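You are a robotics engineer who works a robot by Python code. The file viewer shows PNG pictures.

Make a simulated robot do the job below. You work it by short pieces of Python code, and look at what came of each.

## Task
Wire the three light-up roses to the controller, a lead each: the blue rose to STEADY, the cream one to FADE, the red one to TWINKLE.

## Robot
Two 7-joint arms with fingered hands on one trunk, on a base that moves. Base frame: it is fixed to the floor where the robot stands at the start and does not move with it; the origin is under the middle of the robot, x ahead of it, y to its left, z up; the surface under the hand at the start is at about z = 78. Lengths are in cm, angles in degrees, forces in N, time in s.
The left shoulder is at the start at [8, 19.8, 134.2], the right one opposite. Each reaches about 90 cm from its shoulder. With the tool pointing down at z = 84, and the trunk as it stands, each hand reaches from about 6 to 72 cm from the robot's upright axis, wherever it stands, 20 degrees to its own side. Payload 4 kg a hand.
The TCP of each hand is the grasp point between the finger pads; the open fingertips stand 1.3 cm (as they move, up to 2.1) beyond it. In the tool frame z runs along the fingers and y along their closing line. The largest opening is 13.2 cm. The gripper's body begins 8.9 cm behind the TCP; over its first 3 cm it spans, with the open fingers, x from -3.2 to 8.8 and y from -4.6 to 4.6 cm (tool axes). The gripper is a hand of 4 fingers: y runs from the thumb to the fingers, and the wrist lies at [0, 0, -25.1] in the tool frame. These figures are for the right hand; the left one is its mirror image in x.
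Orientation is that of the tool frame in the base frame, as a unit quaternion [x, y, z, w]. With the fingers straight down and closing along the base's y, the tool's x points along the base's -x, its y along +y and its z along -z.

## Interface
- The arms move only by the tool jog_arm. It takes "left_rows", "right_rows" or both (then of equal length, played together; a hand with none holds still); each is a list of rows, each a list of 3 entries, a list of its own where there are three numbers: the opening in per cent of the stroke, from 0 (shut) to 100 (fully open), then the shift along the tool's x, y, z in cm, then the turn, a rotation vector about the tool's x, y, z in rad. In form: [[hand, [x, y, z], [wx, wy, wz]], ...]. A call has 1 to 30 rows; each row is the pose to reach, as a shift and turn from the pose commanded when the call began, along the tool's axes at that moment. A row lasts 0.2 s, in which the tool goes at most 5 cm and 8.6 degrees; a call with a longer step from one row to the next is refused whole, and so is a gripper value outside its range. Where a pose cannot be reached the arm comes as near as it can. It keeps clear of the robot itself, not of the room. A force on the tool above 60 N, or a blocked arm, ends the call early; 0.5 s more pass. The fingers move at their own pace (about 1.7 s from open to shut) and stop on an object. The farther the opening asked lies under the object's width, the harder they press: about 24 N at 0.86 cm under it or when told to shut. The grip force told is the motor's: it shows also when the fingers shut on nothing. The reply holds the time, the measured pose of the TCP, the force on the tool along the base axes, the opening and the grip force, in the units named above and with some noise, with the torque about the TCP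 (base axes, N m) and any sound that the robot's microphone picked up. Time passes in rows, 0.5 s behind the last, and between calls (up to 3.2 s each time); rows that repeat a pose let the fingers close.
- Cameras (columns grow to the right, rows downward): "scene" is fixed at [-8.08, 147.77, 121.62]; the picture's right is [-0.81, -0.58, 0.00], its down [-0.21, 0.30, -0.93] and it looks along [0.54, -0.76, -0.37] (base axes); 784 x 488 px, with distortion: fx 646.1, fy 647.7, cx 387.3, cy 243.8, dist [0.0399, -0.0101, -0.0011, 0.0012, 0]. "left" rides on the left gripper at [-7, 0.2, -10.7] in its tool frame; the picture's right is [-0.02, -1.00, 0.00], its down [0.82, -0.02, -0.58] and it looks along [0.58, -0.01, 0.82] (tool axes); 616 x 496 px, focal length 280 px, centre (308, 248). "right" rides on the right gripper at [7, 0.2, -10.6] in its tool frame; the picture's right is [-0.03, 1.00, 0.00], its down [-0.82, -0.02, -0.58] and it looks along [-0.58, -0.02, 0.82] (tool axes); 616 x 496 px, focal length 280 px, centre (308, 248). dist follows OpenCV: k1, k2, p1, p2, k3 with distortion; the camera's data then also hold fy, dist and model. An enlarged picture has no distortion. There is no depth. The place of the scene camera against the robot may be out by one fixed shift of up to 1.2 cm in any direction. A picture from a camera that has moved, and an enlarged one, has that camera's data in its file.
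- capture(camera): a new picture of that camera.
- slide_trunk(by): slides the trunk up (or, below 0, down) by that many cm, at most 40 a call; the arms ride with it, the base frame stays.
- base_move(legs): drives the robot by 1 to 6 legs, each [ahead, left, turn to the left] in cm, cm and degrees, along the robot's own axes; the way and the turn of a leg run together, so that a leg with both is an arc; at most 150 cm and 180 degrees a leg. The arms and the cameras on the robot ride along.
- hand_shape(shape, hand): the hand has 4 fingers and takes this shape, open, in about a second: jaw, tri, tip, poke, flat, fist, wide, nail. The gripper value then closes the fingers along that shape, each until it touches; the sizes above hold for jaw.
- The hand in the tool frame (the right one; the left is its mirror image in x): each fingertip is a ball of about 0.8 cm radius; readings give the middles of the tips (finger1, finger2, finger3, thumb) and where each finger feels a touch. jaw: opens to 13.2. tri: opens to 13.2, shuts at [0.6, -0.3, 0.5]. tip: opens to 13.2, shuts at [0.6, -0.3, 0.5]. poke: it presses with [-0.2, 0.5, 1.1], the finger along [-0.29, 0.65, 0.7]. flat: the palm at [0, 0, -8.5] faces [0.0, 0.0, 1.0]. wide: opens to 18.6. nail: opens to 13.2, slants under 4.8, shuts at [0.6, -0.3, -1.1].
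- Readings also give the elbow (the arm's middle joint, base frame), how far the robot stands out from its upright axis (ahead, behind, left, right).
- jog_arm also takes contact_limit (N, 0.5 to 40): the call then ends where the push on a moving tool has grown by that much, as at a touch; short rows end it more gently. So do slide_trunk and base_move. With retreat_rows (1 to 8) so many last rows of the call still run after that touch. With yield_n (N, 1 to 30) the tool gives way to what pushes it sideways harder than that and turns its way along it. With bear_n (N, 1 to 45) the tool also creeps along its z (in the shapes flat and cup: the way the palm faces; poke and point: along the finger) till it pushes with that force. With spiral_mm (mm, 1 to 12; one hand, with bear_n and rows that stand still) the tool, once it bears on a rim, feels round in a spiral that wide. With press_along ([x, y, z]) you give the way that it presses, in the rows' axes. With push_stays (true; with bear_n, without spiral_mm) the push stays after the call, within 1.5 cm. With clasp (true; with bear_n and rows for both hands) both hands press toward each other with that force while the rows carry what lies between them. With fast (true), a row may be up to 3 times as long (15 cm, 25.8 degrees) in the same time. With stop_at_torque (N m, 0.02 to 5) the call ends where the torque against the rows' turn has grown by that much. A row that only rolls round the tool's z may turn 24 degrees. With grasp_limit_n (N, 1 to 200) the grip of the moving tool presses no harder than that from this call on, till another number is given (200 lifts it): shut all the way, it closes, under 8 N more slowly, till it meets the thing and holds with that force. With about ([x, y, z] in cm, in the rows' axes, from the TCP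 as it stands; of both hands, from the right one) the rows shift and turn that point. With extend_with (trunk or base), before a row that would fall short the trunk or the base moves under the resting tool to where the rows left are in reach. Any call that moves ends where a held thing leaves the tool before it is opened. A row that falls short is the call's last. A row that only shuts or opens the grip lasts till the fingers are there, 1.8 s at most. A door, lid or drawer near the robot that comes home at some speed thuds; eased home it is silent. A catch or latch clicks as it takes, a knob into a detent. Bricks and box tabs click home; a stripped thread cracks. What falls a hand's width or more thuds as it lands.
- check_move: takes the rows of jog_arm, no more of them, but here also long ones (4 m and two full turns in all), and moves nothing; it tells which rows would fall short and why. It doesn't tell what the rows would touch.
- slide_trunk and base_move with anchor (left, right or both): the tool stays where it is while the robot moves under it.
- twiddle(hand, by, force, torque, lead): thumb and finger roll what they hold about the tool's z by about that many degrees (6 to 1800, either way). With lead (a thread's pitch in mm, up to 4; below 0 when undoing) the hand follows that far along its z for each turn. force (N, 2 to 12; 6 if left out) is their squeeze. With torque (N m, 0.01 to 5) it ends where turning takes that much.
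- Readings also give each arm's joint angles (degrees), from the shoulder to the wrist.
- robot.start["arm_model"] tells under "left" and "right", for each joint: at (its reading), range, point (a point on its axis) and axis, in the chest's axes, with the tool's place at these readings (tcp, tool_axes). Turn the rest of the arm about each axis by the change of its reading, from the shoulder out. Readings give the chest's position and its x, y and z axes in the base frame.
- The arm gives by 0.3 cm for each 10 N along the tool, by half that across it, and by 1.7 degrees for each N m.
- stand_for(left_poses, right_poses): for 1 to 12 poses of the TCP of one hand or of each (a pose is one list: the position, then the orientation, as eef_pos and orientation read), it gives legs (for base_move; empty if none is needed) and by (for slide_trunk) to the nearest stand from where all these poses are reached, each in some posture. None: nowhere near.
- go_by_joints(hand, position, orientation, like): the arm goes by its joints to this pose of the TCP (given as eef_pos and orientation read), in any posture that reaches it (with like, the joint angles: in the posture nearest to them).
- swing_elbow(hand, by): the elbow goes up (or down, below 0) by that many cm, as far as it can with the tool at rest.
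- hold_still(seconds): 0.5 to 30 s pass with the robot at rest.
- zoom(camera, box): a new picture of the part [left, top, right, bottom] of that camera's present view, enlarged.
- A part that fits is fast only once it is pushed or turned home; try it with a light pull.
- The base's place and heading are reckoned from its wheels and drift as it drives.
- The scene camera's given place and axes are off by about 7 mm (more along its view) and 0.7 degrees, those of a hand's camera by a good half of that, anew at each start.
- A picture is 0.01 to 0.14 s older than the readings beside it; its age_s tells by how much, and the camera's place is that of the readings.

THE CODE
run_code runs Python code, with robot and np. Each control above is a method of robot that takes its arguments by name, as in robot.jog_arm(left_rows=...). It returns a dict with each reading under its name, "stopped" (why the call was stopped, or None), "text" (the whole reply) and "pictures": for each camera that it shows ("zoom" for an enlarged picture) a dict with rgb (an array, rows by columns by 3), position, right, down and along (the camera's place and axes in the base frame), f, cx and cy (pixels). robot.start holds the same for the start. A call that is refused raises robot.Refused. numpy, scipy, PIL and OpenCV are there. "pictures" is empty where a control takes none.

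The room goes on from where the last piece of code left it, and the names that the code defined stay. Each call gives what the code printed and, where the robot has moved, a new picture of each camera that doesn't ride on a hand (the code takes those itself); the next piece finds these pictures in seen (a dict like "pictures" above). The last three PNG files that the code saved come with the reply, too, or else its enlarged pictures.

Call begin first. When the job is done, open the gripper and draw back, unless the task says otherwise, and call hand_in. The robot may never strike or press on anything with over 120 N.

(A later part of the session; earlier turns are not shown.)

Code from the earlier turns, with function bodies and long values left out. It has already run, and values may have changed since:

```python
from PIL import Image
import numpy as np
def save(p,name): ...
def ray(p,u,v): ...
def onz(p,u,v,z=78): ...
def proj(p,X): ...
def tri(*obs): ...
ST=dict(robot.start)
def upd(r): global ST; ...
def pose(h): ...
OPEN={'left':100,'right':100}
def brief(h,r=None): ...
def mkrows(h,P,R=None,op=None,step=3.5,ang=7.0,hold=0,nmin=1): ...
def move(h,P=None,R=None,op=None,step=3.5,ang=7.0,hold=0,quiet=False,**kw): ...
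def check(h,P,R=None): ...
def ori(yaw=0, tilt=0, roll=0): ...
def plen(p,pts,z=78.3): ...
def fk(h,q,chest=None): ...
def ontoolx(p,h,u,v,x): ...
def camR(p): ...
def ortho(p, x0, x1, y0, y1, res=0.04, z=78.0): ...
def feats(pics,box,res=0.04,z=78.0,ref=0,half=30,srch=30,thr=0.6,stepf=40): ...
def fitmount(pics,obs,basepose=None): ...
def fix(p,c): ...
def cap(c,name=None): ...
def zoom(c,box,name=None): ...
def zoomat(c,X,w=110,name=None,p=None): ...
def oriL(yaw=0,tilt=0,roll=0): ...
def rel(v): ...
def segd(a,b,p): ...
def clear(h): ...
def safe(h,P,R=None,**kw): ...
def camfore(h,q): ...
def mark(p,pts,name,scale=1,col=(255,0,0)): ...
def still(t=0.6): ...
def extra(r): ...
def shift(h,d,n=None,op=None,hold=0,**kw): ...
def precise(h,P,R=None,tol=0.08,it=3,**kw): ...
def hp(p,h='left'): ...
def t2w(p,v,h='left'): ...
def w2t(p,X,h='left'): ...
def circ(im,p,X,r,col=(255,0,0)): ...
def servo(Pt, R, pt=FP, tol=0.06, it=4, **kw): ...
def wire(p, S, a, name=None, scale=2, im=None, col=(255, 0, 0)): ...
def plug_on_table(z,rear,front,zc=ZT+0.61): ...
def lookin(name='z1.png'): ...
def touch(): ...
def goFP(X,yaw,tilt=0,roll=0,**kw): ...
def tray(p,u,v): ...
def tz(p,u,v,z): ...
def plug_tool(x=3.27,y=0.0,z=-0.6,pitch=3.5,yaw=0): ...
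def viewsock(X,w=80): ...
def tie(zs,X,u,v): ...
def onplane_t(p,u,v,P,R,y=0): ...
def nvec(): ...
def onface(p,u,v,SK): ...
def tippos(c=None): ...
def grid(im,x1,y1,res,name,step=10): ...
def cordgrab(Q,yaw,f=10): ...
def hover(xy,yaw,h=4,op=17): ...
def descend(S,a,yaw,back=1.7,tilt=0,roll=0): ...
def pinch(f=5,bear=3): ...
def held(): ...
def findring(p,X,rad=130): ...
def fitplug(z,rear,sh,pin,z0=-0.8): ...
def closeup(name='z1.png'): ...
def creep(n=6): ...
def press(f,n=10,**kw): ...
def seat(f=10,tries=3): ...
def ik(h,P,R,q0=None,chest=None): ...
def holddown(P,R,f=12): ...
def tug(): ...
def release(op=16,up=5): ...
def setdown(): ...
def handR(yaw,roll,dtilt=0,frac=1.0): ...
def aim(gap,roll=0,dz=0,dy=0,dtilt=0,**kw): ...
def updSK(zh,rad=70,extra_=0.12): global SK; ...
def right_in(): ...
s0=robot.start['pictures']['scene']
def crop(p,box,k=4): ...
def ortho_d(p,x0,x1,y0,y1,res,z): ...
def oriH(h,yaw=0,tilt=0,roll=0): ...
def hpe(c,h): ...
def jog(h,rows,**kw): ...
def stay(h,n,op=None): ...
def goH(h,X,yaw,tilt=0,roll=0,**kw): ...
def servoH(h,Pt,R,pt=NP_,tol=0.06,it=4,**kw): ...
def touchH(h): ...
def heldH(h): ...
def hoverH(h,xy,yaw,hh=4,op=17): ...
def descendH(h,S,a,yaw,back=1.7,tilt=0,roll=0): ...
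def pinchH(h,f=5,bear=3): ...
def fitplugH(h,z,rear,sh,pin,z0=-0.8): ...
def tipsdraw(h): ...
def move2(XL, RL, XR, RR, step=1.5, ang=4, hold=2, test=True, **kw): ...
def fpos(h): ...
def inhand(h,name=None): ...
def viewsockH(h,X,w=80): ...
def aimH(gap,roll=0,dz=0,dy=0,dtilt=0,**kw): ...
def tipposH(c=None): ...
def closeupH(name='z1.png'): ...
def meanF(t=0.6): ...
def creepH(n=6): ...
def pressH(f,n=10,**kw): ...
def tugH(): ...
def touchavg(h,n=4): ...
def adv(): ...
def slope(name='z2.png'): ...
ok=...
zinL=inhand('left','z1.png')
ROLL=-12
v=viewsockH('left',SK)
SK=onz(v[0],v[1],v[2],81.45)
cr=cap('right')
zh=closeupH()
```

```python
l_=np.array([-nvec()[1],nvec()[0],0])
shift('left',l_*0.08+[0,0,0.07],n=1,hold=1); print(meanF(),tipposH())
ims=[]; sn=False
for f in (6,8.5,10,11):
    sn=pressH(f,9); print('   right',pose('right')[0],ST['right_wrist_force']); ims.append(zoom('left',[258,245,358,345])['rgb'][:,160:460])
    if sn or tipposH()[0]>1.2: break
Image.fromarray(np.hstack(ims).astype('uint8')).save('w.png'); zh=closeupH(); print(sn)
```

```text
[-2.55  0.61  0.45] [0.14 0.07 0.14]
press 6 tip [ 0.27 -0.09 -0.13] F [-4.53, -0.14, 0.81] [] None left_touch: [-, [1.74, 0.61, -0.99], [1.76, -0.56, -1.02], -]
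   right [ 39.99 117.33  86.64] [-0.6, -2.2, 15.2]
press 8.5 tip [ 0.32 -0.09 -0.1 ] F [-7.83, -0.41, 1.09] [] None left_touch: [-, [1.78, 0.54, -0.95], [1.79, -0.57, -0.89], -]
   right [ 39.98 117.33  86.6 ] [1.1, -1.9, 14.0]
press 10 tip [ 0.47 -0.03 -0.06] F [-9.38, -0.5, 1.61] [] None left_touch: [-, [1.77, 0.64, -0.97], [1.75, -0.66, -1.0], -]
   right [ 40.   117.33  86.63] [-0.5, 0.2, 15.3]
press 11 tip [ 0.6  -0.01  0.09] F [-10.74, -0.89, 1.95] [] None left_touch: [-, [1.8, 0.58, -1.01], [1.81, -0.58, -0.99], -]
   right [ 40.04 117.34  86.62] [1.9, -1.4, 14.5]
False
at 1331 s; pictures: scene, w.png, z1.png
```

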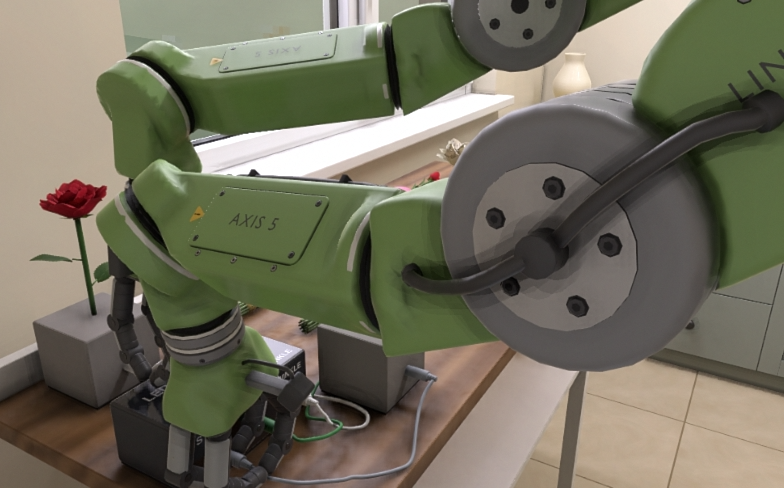

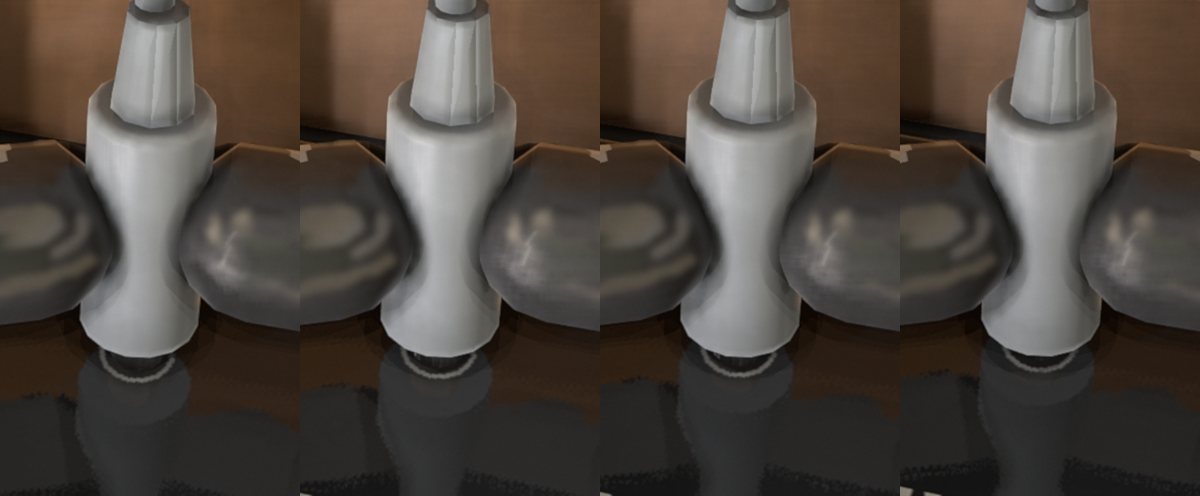

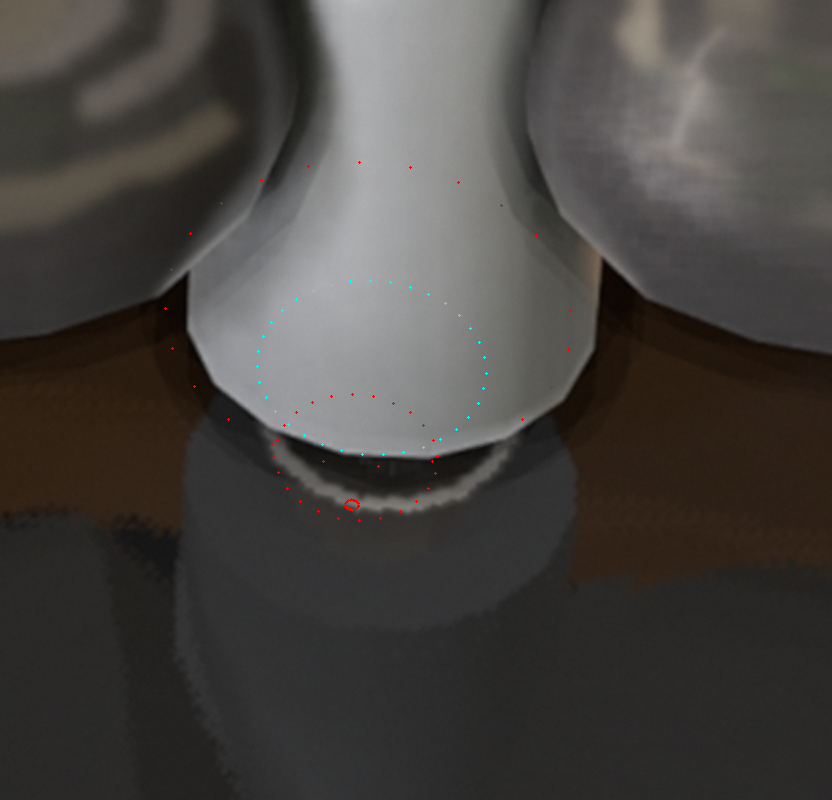

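```python
shift('left',[0,0,0.12],n=1,hold=1); print(meanF(),tipposH())
ims=[]; sn=False
for f in (11,11.5,12,12.5):
    sn=pressH(f,9); print('   right',pose('right')[0],ST['right_wrist_force']); ims.append(zoom('left',[258,245,358,345])['rgb'][:,160:460])
    if sn or tipposH()[0]>1.3: break
Image.fromarray(np.hstack(ims).astype('uint8')).save('w.png'); zh=closeupH(); print(sn)
```

```text
[-8.06 -0.94  1.47] [ 0.54 -0.02  0.  ]
press 11 tip [ 1.01 -0.    0.14] F [-9.34, -0.97, 1.83] ['heard: snap'] None left_touch: [-, [1.9, 0.58, -0.99], [1.8, -0.62, -0.94], -]
   right [ 39.99 117.33  86.63] [1.2, -1.1, 15.0]
True
at 1335 s; pictures: scene, w.png, z1.png
```

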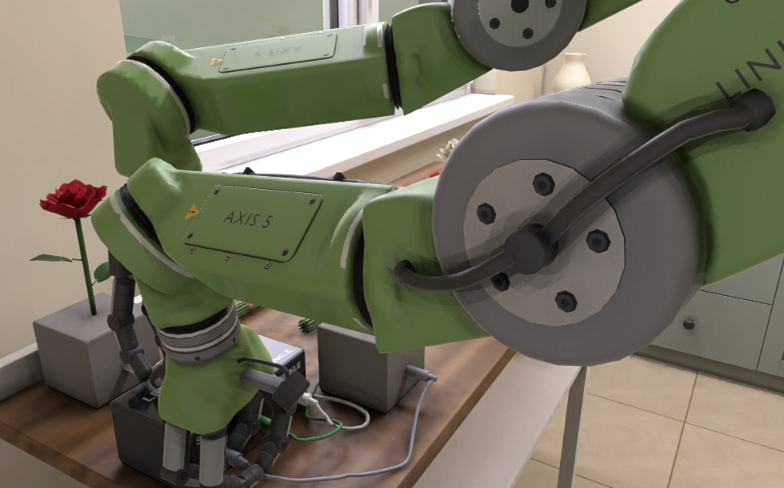

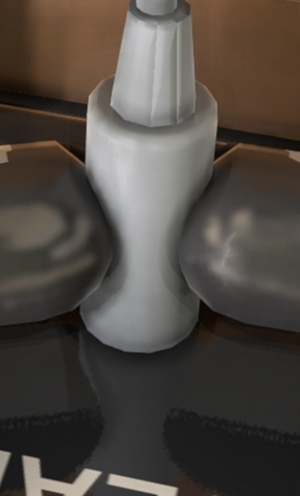

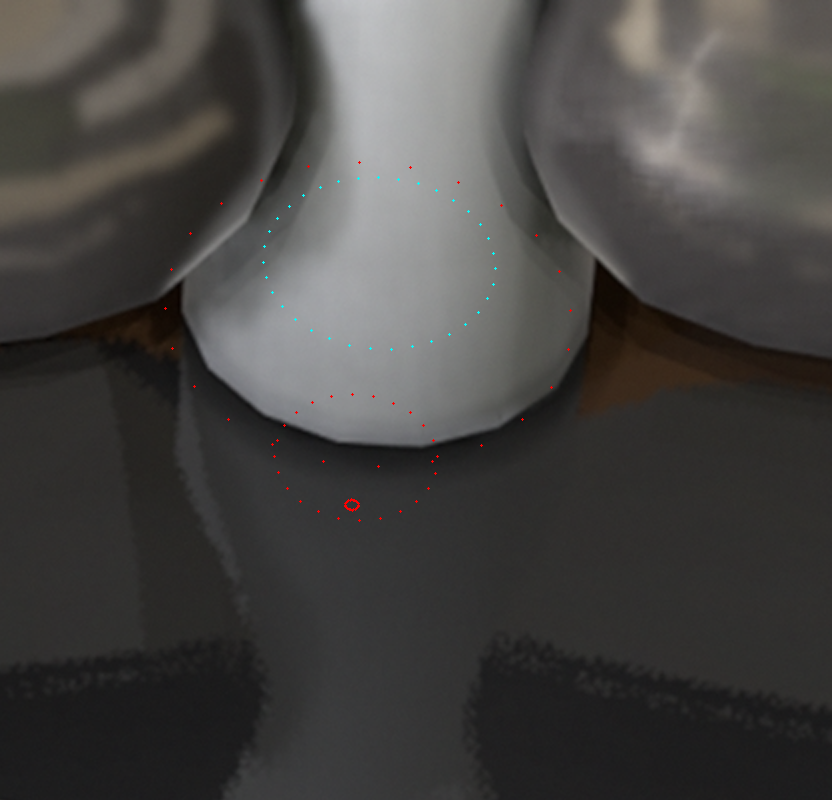

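```python
pressH(11,5); tugH()
r=shift('left',[0,0,0],op=17,hold=4,grasp_limit_n=200); print(ST['left_width'],touchH('left'))
save(cap('left'),'l0.png')
u=-pose('left')[1].apply([0,0,1])
shift('left',-nvec()*0.3+u*0.3,n=1)
shift('left',u*4.7-nvec()*0.5,n=6,contact_limit=3)
still(0.7); c=cap('left'); save(c,'l.png'); z=zoomat('left',SK+[-2,-2,0],200,'z1.png',c); print(ST['left_wrist_force'])
```

```text
press 11 tip [ 1.02 -0.    0.16] F [-10.84, -1.13, 2.65] [] None left_touch: [-, [1.87, 0.65, -0.95], [1.86, -0.59, -1.02], -]
  pull 2.9 [2.71 2.17 0.07] [ 0.8  -0.07  0.1 ]
2.23 no touch
[0.2, 0.2, -0.6]
at 1348 s; pictures: scene, l0.png, l.png, z1.png
```

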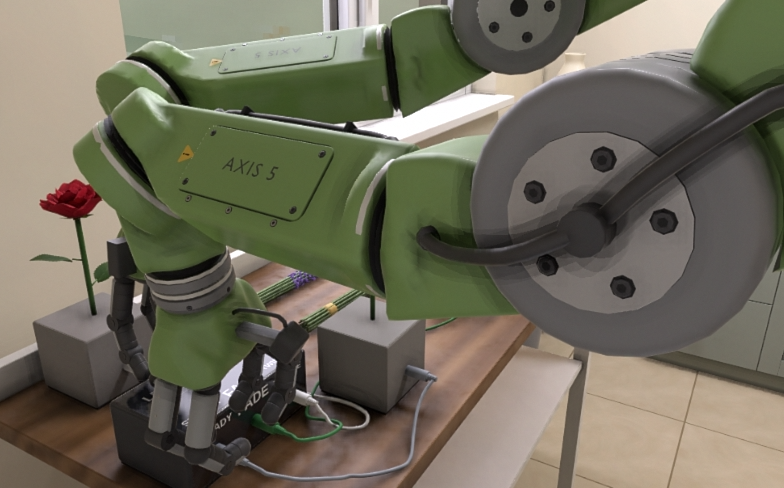

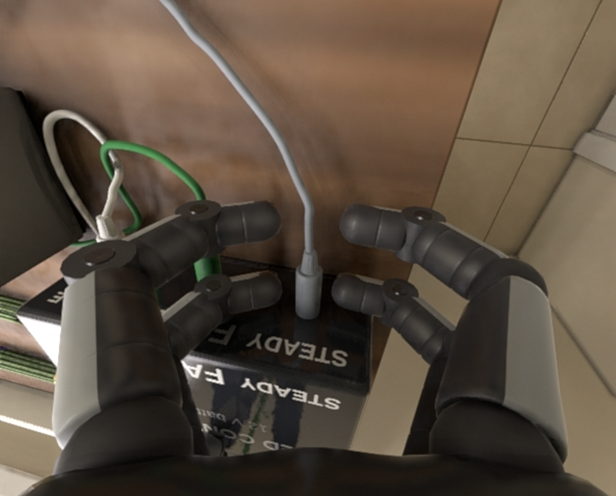

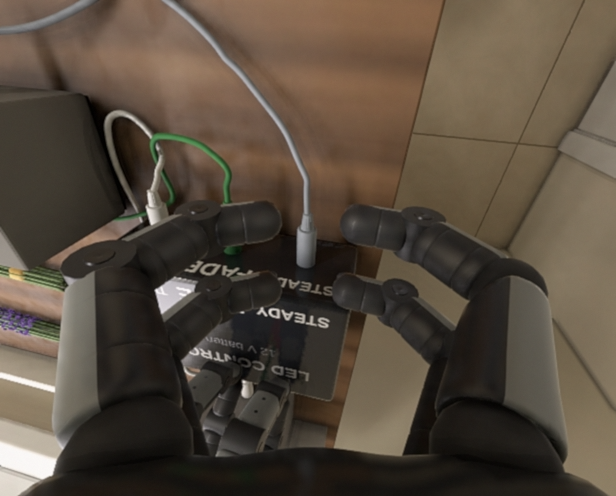

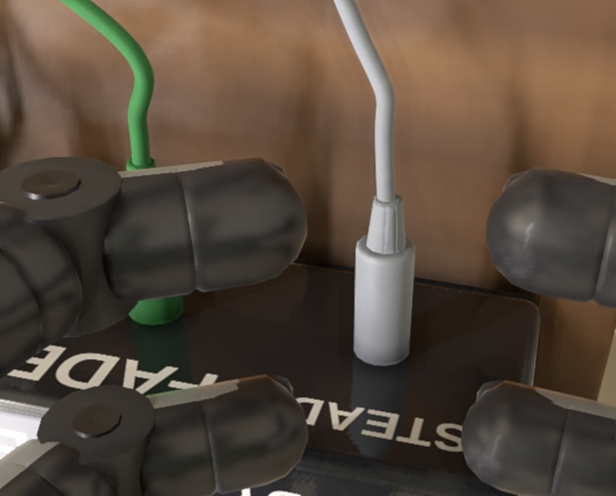

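```python
shift('right',[0,0,3],n=4); ok=True
for P,R in [([41.5,113,96],ori(97,6)),([43,101,107],ori(97,7)),([45,81,109],ori(90,10)),([41,66,107],ori(68,10)),([28,60,102],ori(42,8)),(rel([30,-47,97]),ori(5,0))]:
    ok=safe('right',np.array(P,float),R,quiet=True,step=2.5); clear('right')
    if not ok: break
print(ok)
if ok:
    ok=safe('left',np.array([28,118,92.]),oriL(7,0,-4),op=100,quiet=True,step=2.0); clear('left')
    ok=safe('left',np.array([39.6,115.0,93.]),oriL(7,0,0),op=100,hold=2,quiet=True,step=2.0); clear('left')
    still(0.7); c=cap('left'); save(c,'l.png'); print(c['position'])
    z=zoomat('left',[31.2,113.4,81.45],230,'z1.png',c)
```

```text
right clear(arm,hand) {'cream': (25.5, 34.5), 'blue': (11.6, 11.8), 'red': (16.5, 7.9)} elbow [ 14.86  95.35 119.44]
right clear(arm,hand) {'cream': (24.2, 27.0), 'blue': (17.8, 13.4), 'red': (29.2, 18.3)} elbow [ 15.1   89.86 122.99]
right clear(arm,hand) {'cream': (21.2, 15.7), 'blue': (23.0, 22.4), 'red': (43.4, 34.6)} elbow [ 15.85  80.5  125.29]
right clear(arm,hand) {'cream': (19.6, 11.8), 'blue': (26.4, 31.0), 'red': (52.8, 48.4)} elbow [ 12.62  74.62 123.13]
right clear(arm,hand) {'cream': (20.5, 10.8), 'blue': (28.3, 33.1), 'red': (57.3, 57.0)} elbow [  2.61  76.13 117.05]
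right clear(arm,hand) {'cream': (20.6, 14.2), 'blue': (29.3, 34.4), 'red': (58.9, 61.4)} elbow [ -2.69  79.82 113.91]
True
left clear(arm,hand) {'cream': (42.6, 40.5), 'blue': (18.9, 14.2), 'red': (23.6, 20.4)} elbow [ -2.83 122.31 116.14]
left clear(arm,hand) {'cream': (38.1, 36.7), 'blue': (16.7, 12.5), 'red': (15.1, 9.1)} elbow [  8.98 119.71 119.46]
[ 32.04 113.94 103.9 ]
at 1366 s; pictures: scene, l.png, z1.png
```

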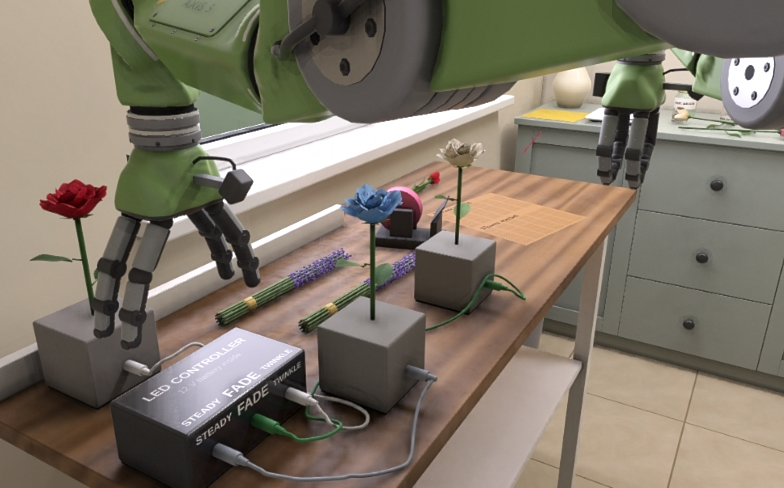

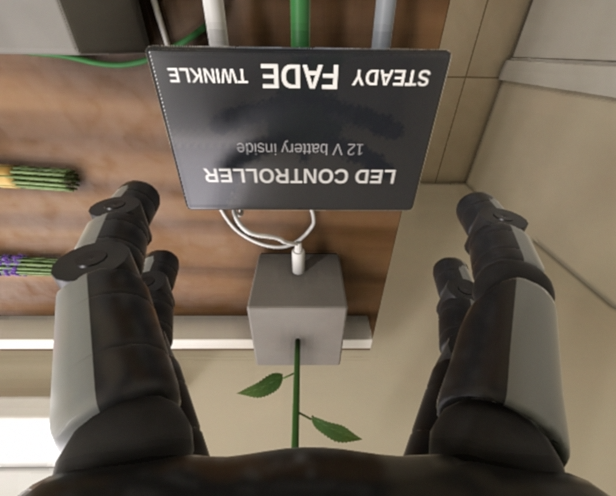

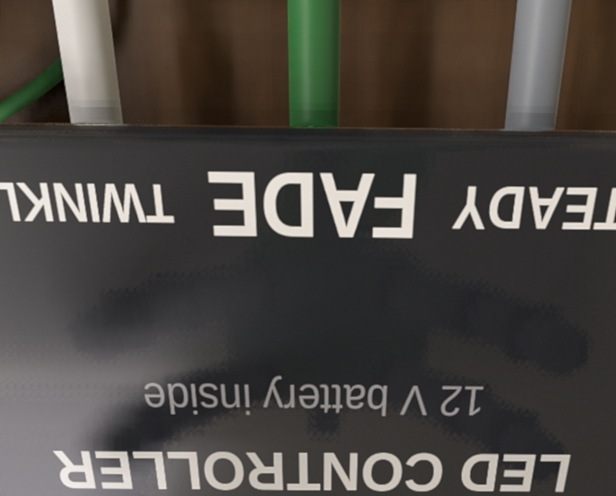

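```python
safe('left',np.array([38.7,115.0,93.]),oriL(7,0,0),quiet=True,hold=1); still(0.6)
c=cap('left'); zA=zoomat('left',[31.2,113.4,81.45],230,None,c)
safe('left',np.array([27,119.0,94.]),oriL(7,0,0),quiet=True,step=2.0); still(0.6)
zs=[zoom('scene',b) for b in ([100,335,200,397],[385,345,485,407],[450,255,550,317],[190,370,390,488])]
Image.fromarray(np.vstack([np.hstack([zs[0]['rgb'],zs[1]['rgb']]),np.hstack([zs[2]['rgb'],zs[3]['rgb']])]).astype('uint8')).save('w.png')
save(zA,'z1.png')
s1=cap('scene'); box=(0,150,560,488)
Image.fromarray(np.vstack([crop(s0,box,2),crop(s1,box,2)])).save('cmp.png')
```

```text
at 1369 s; pictures: scene, w.png, z1.png, cmp.png
```

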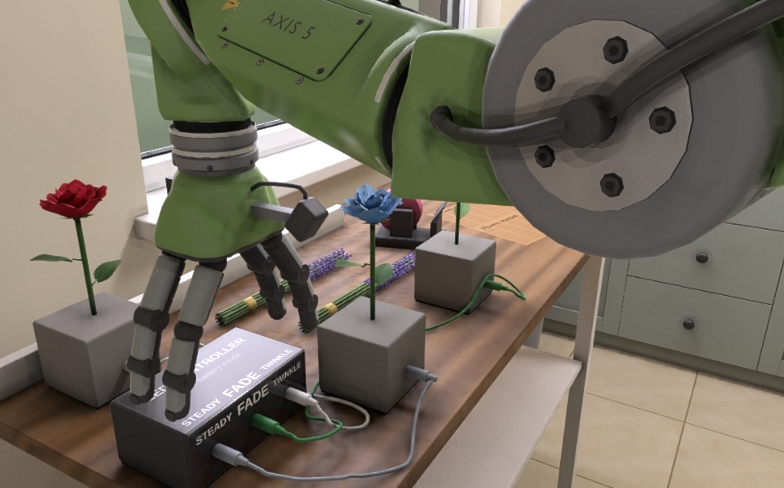

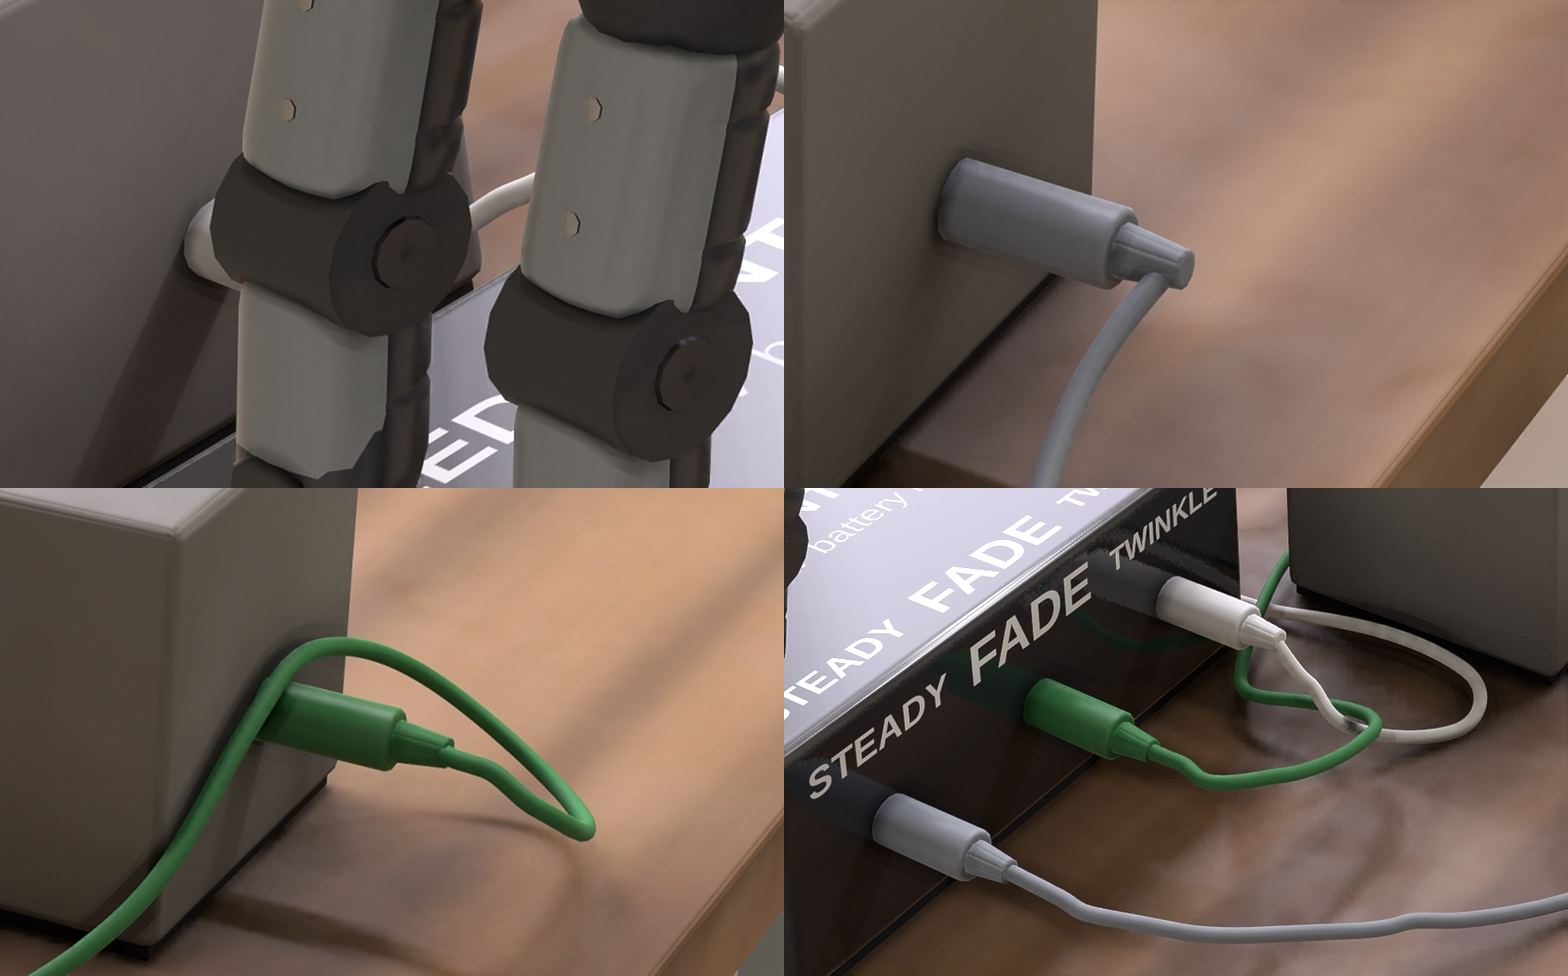

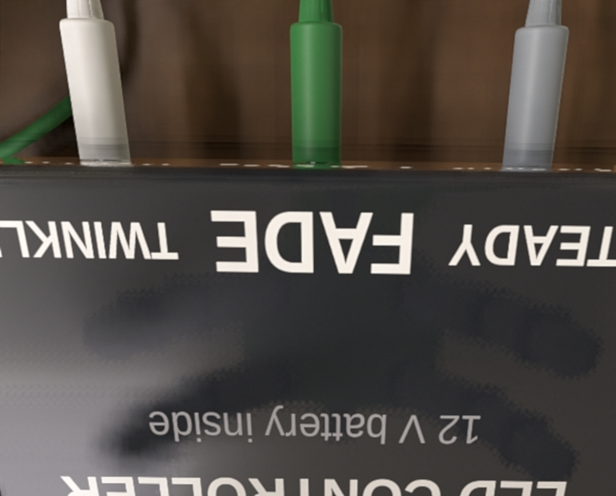

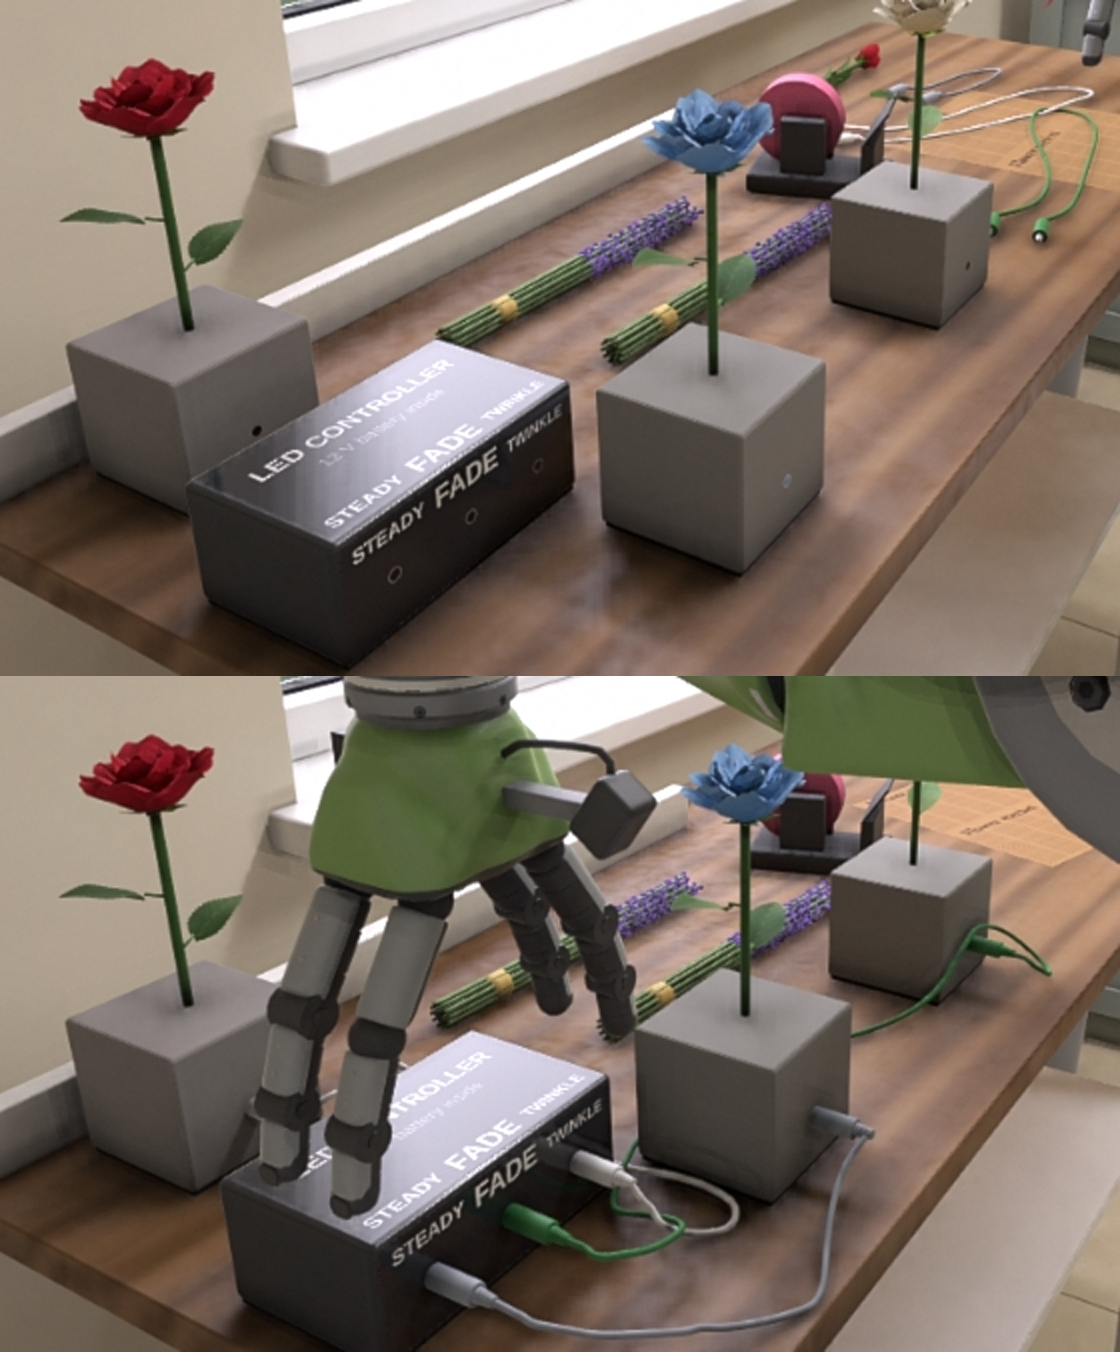

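```python
def dsp(a,b,z): 
    A=onz(s0,*a,z); B=onz(s1,*b,z); return np.round(B-A,2)[:2], round(float(np.linalg.norm(B-A)),2)
print('blue stem',dsp((357,337.5),(373,320),86.65))
print('blue foot',dsp((741/2,574/2+150),(775/2,(1202-676)/2+150),77.9))
print('ctrl FL top',dsp((167.5,421.5),(186.5,434.5),84.9),'FR top',dsp((570/2,381/2+150),(608/2,(1074-676)/2+150),84.9))
print('lav back',dsp((441/2,335/2+150),(434/2,(1015-676)/2+150),78.9),'lav front',dsp((606/2,351/2+150),(602/2,(1030-676)/2+150),78.9))
r=upd(robot.base_move(legs=[[-13,0,0]])); print(r['stopped'],ST['robot x, y, heading']); clear('left'); brief('left')
```

```text
blue stem (array([ 0.94, -4.2 ]), 4.3)
blue foot (array([ 0.91, -4.39]), 4.49)
ctrl FL top (array([-2.94,  0.2 ]), 2.95) FR top (array([-3.02,  0.14]), 3.02)
lav back (array([-0.08,  0.68]), 0.68) lav front (array([-0.08,  0.47]), 0.48)
None [-29.02, 101.66, 5.1]
left clear(arm,hand) {'cream': (45.2, 43.7), 'blue': (23.5, 19.5), 'red': (37.0, 34.8)} elbow [-16.97 121.22 116.91]
left p [ 13.64 118.15  93.89] z [ 0.  0. -1.] x [0.99 0.13 0.  ] F [0.3, -0.6, 0.0] w 13.18 g 0.0 stop None
at 1371 s; pictures: scene
```

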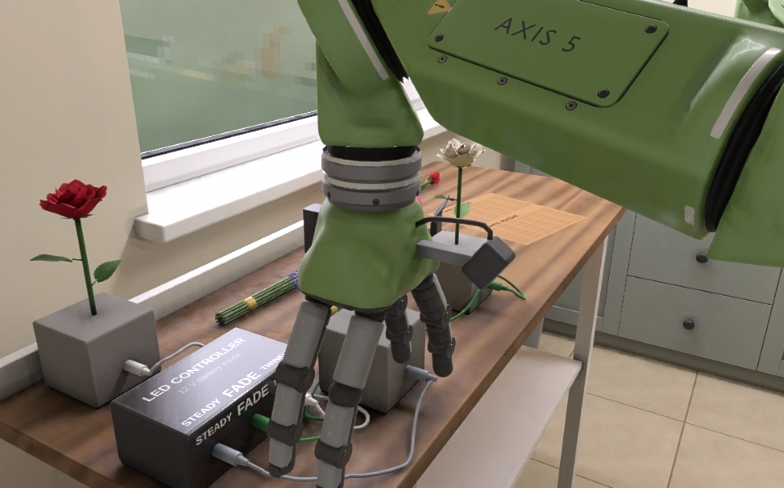

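```python
r=upd(robot.base_move(legs=[[-2,-19,0]])); print(r['stopped'],ST['robot x, y, heading']); clear('left'); brief('left')
r=upd(robot.hand_shape(shape='jaw',hand='left')); OPEN['left']=100
ok=safe('left',np.array([17,97,93.]),oriL(7,22),quiet=True) and safe('left',np.array([19.5,96.3,90.5]),oriL(7,45),quiet=True); clear('left'); print(ok,ST['left_joint angles'])
still(0.7); c=cap('left'); save(c,'l.png')
im,_,_=ortho(c,20,42,86,110,res=0.03,z=86.65); grid(im,42,110,0.03,'o.png',2)
```

```text
None [-29.61, 82.68, 5.3]
left clear(arm,hand) {'cream': (30.0, 27.1), 'blue': (16.4, 10.2), 'red': (40.1, 38.3)} elbow [-17.29 101.86 116.96]
left p [13.43 99.02 93.95] z [ 0.  0. -1.] x [0.99 0.13 0.  ] F [0.2, 0.5, 0.6] w 13.18 g 0.1 stop None
left clear(arm,hand) {'cream': (31.0, 24.7), 'blue': (20.9, 10.7), 'red': (49.2, 39.7)} elbow [-27.22 104.21 111.58]
True [-24.4, -39.9, 50.3, 80.1, -7.7, -59.4, -39.4]
at 1377 s; pictures: scene, l.png, o.png
```

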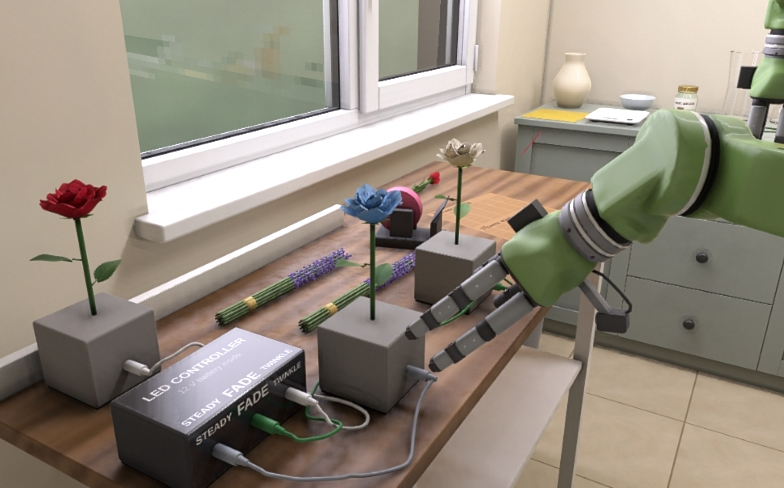

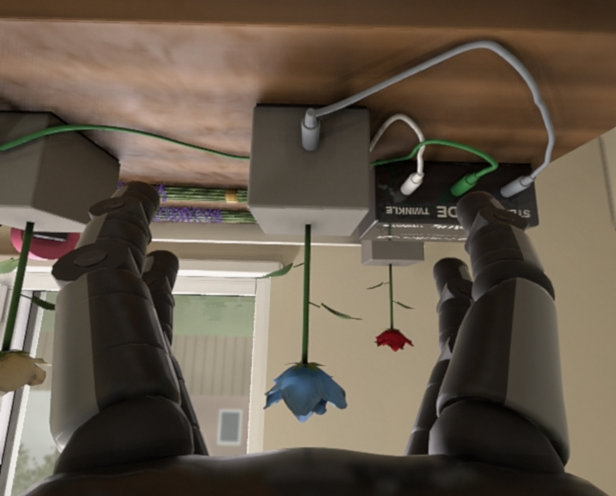

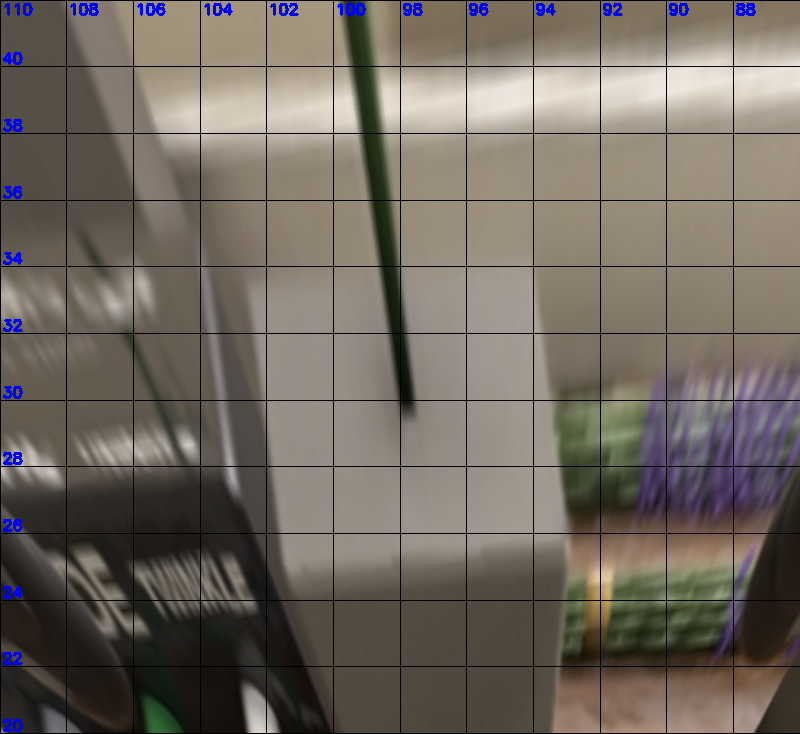

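```python
A=onz(c,257,103,77.9); B=onz(c,367,108,77.9); print(A,B,(A+B)/2,np.degrees(np.arctan2(*(B-A)[1::-1]))-90)
Fc=np.array([25.6,97.25,0]); yw=7.5; n_=np.array([np.cos(np.radians(yw)),np.sin(np.radians(yw)),0])
T=Fc+n_*2.9+[0,0,83.7]
r=move('left',T-n_*3.5+[0,0,3.5],oriL(yw,45),op=90,quiet=True,step=1.5,contact_limit=4)
if not r['stopped']: r=move('left',T,oriL(yw,45),quiet=True,step=1.0,contact_limit=3,hold=1)
clear('left'); print(meanF(),touchH('left'))
save(cap('left'),'l0.png')
if not r['stopped']:
    r=shift('left',[0,0,0],op=52,hold=7,grasp_limit_n=200); print(meanF(),touchH('left'),ST['left_width'],ST['left_gripper_force'])
save(cap('left'),'l.png'); zoom('scene',[260,270,540,470],'z1.png')
```

```text
[26.5  93.15 77.9 ] [ 25.72 101.81  77.9 ] [26.11 97.48 77.9 ] 5.129135489159481
left clear(arm,hand) {'cream': (23.9, 22.3), 'blue': (10.5, 5.9), 'red': (39.7, 32.2)} elbow [-17.92 101.64 110.09]
[ 0.   -0.09 -0.02] no touch
[ 1.24 -1.89  1.44] left_touch: [[-1.77, 4.49, 0.56], [1.79, 4.44, 0.46], [1.82, -4.58, 0.5], [-1.8, -4.58, 0.54]] 8.18 23.8
at 1387 s; pictures: scene, l0.png, l.png, z1.png
```

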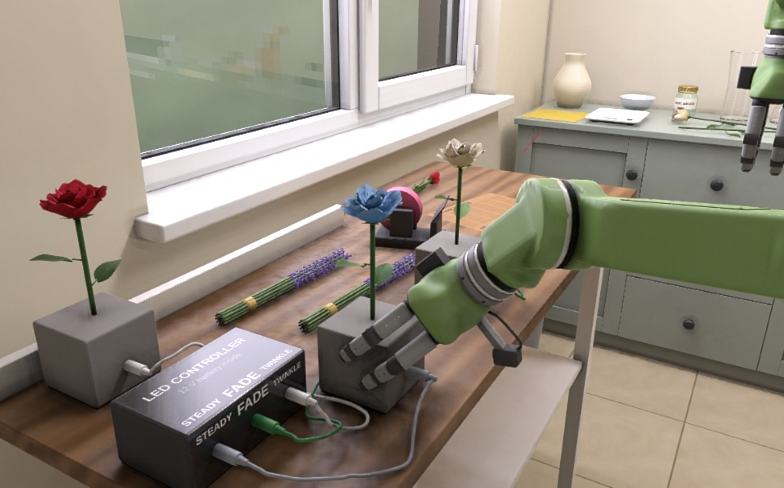

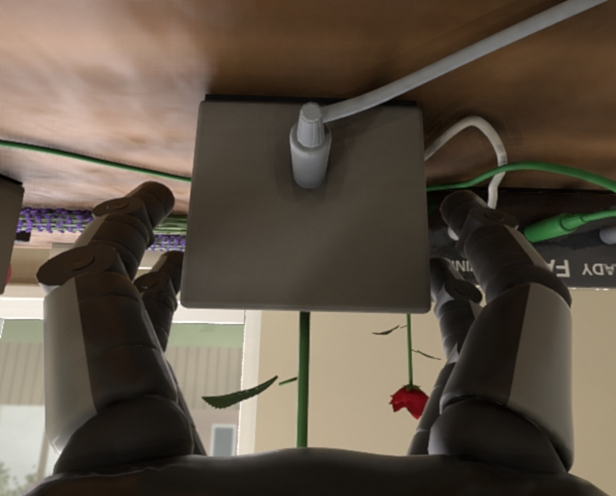

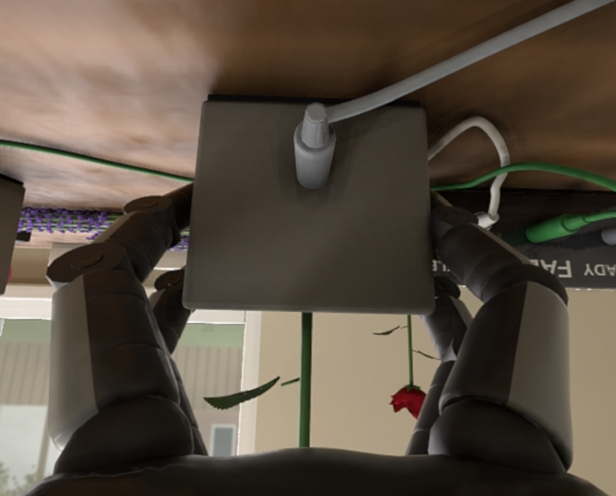

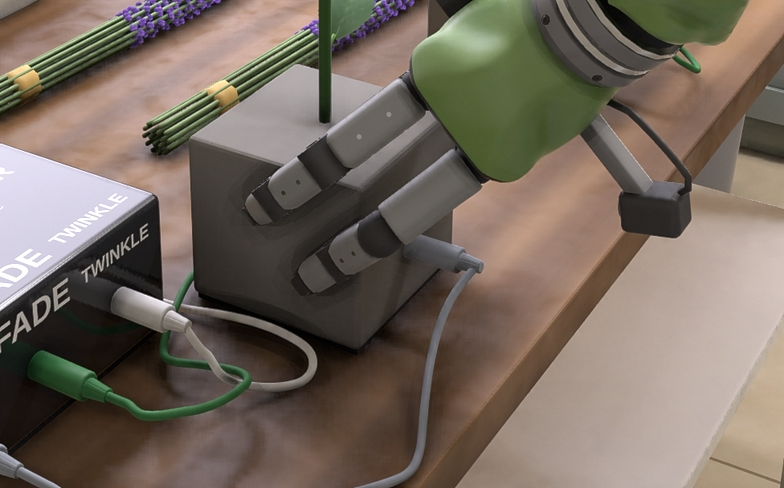

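```python
p0_=pose('left')[0]
shift('left',[0,0,0.3],n=2); print(meanF())
r=shift('left',[-1.15,1.1,0],n=10,hold=2); F=meanF(); print(F,pose('left')[0]-p0_)
for i in range(8):
    if F[2]>-1.5: break
    shift('left',[0,0,-0.1],n=1); F=meanF()
print(F,pose('left')[0]-p0_)
for i in range(5):
    if np.linalg.norm(F[:2])<2.5: break
    shift('left',np.r_[F[:2]/np.linalg.norm(F[:2])*0.08,0],n=1); F=meanF()
print(F,pose('left')[0]-p0_)
shift('left',[0,0,0],op=85,hold=5); print(touchH('left'),ST['left_width'])
r=shift('left',-n_*6+[0,0,6],n=8,contact_limit=4); print(r['stopped'])
still(0.6); save(cap('left'),'l.png'); zoom('scene',[260,270,540,470],'z1.png')
```

```text
[ 2.57 -3.15 -3.77]
[ 4.43 -3.55 -5.23] [-1.11  1.05  0.13]
[ 2.6  -2.47 -0.08] [-1.11  1.06  0.11]
[ 0.28 -1.22  2.07] [-1.1   1.06  0.1 ]
no touch 11.19
None
at 1402 s; pictures: scene, l.png, z1.png
```

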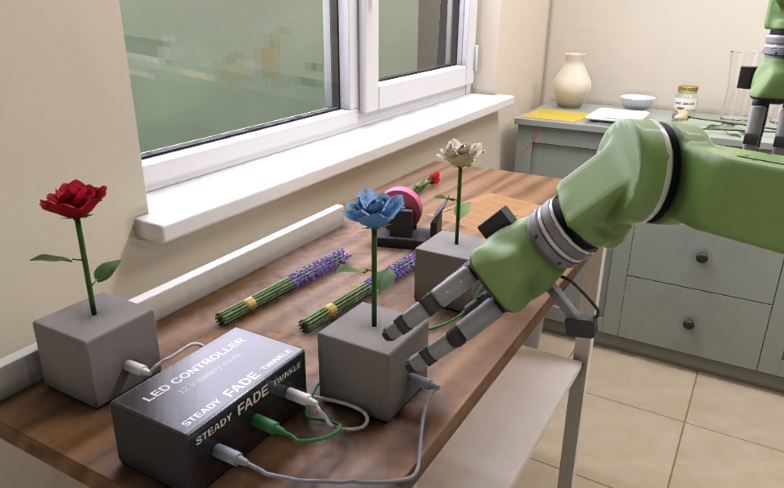

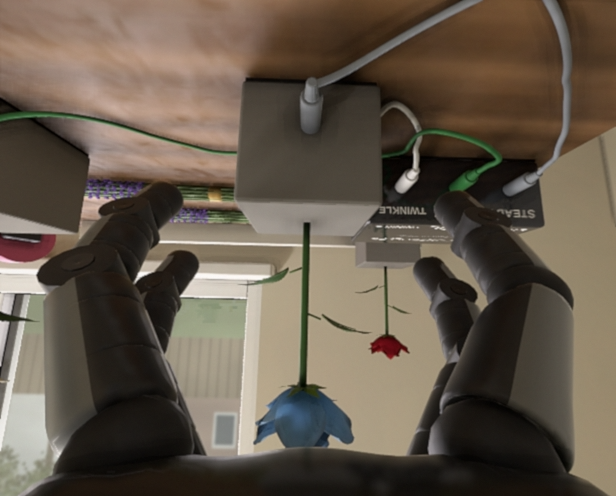

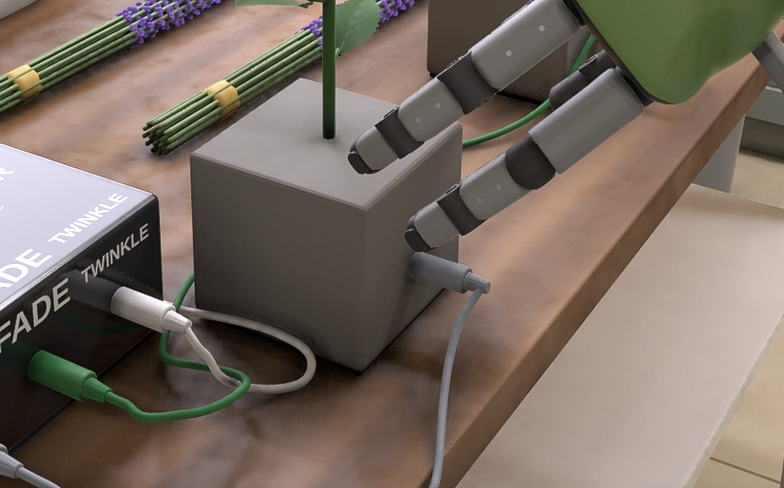

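```python
ok=safe('left',np.array([17,97,93.]),oriL(7,25),quiet=True) and safe('left',np.array([15,98,94.]),oriL(6,0),quiet=True); clear('left'); print(ok)
if ok:
    r=upd(robot.base_move(legs=[[0,-68,0]])); print(r['stopped'],ST['robot x, y, heading']); clear('left')
    r=upd(robot.base_move(legs=[[15,0,0]])); print(r['stopped'],ST['robot x, y, heading']); brief('left'); brief('right')
    shift('left',[0,0,0],op=100,hold=3)
still(0.7); c=cap('left'); save(c,'l.png'); s1=cap('scene')
im,_,_=ortho(c,25,70,10,58,res=0.06,z=77.95); grid(im,70,58,0.06,'o.png',5)
a=ortho_d(s0,22,72,0,60,0.1,77.9); b=ortho_d(s1,22,72,0,60,0.1,77.9)
grid(a,72,60,0.1,'a.png',5); grid(b,72,60,0.1,'b.png',5)
Image.fromarray(np.hstack([np.asarray(Image.open('a.png')),np.asarray(Image.open('b.png'))])).save('o2.png')
save(c,'l.png'); grid(im,70,58,0.06,'o.png',5); Image.open('o2.png').copy().save('o2.png')
```

```text
left clear(arm,hand) {'cream': (28.7, 25.6), 'blue': (15.4, 8.6), 'red': (38.9, 36.9)} elbow [-15.49 101.91 117.16]
True
None [-23.43, 15.18, 6.0]
left clear(arm,hand) {'cream': (37.2, 35.1), 'blue': (60.4, 59.8), 'red': (83.7, 83.7)} elbow [ -9.63  34.92 117.12]
None [-8.67, 16.84, 6.1]
left p [35.71 33.41 93.97] z [-0.01  0.   -1.  ] x [ 0.99  0.13 -0.01] F [-0.5, 0.6, -0.3] w 11.19 g 0.1 stop None
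right p [ 26.19 -26.27  97.04] z [-0.01 -0.   -1.  ] x [-0.99 -0.11  0.01] F [-0.1, 0.2, 0.2] w 0.35 g 0.0 stop None
at 1413 s; pictures: scene, l.png, o.png, o2.png
```

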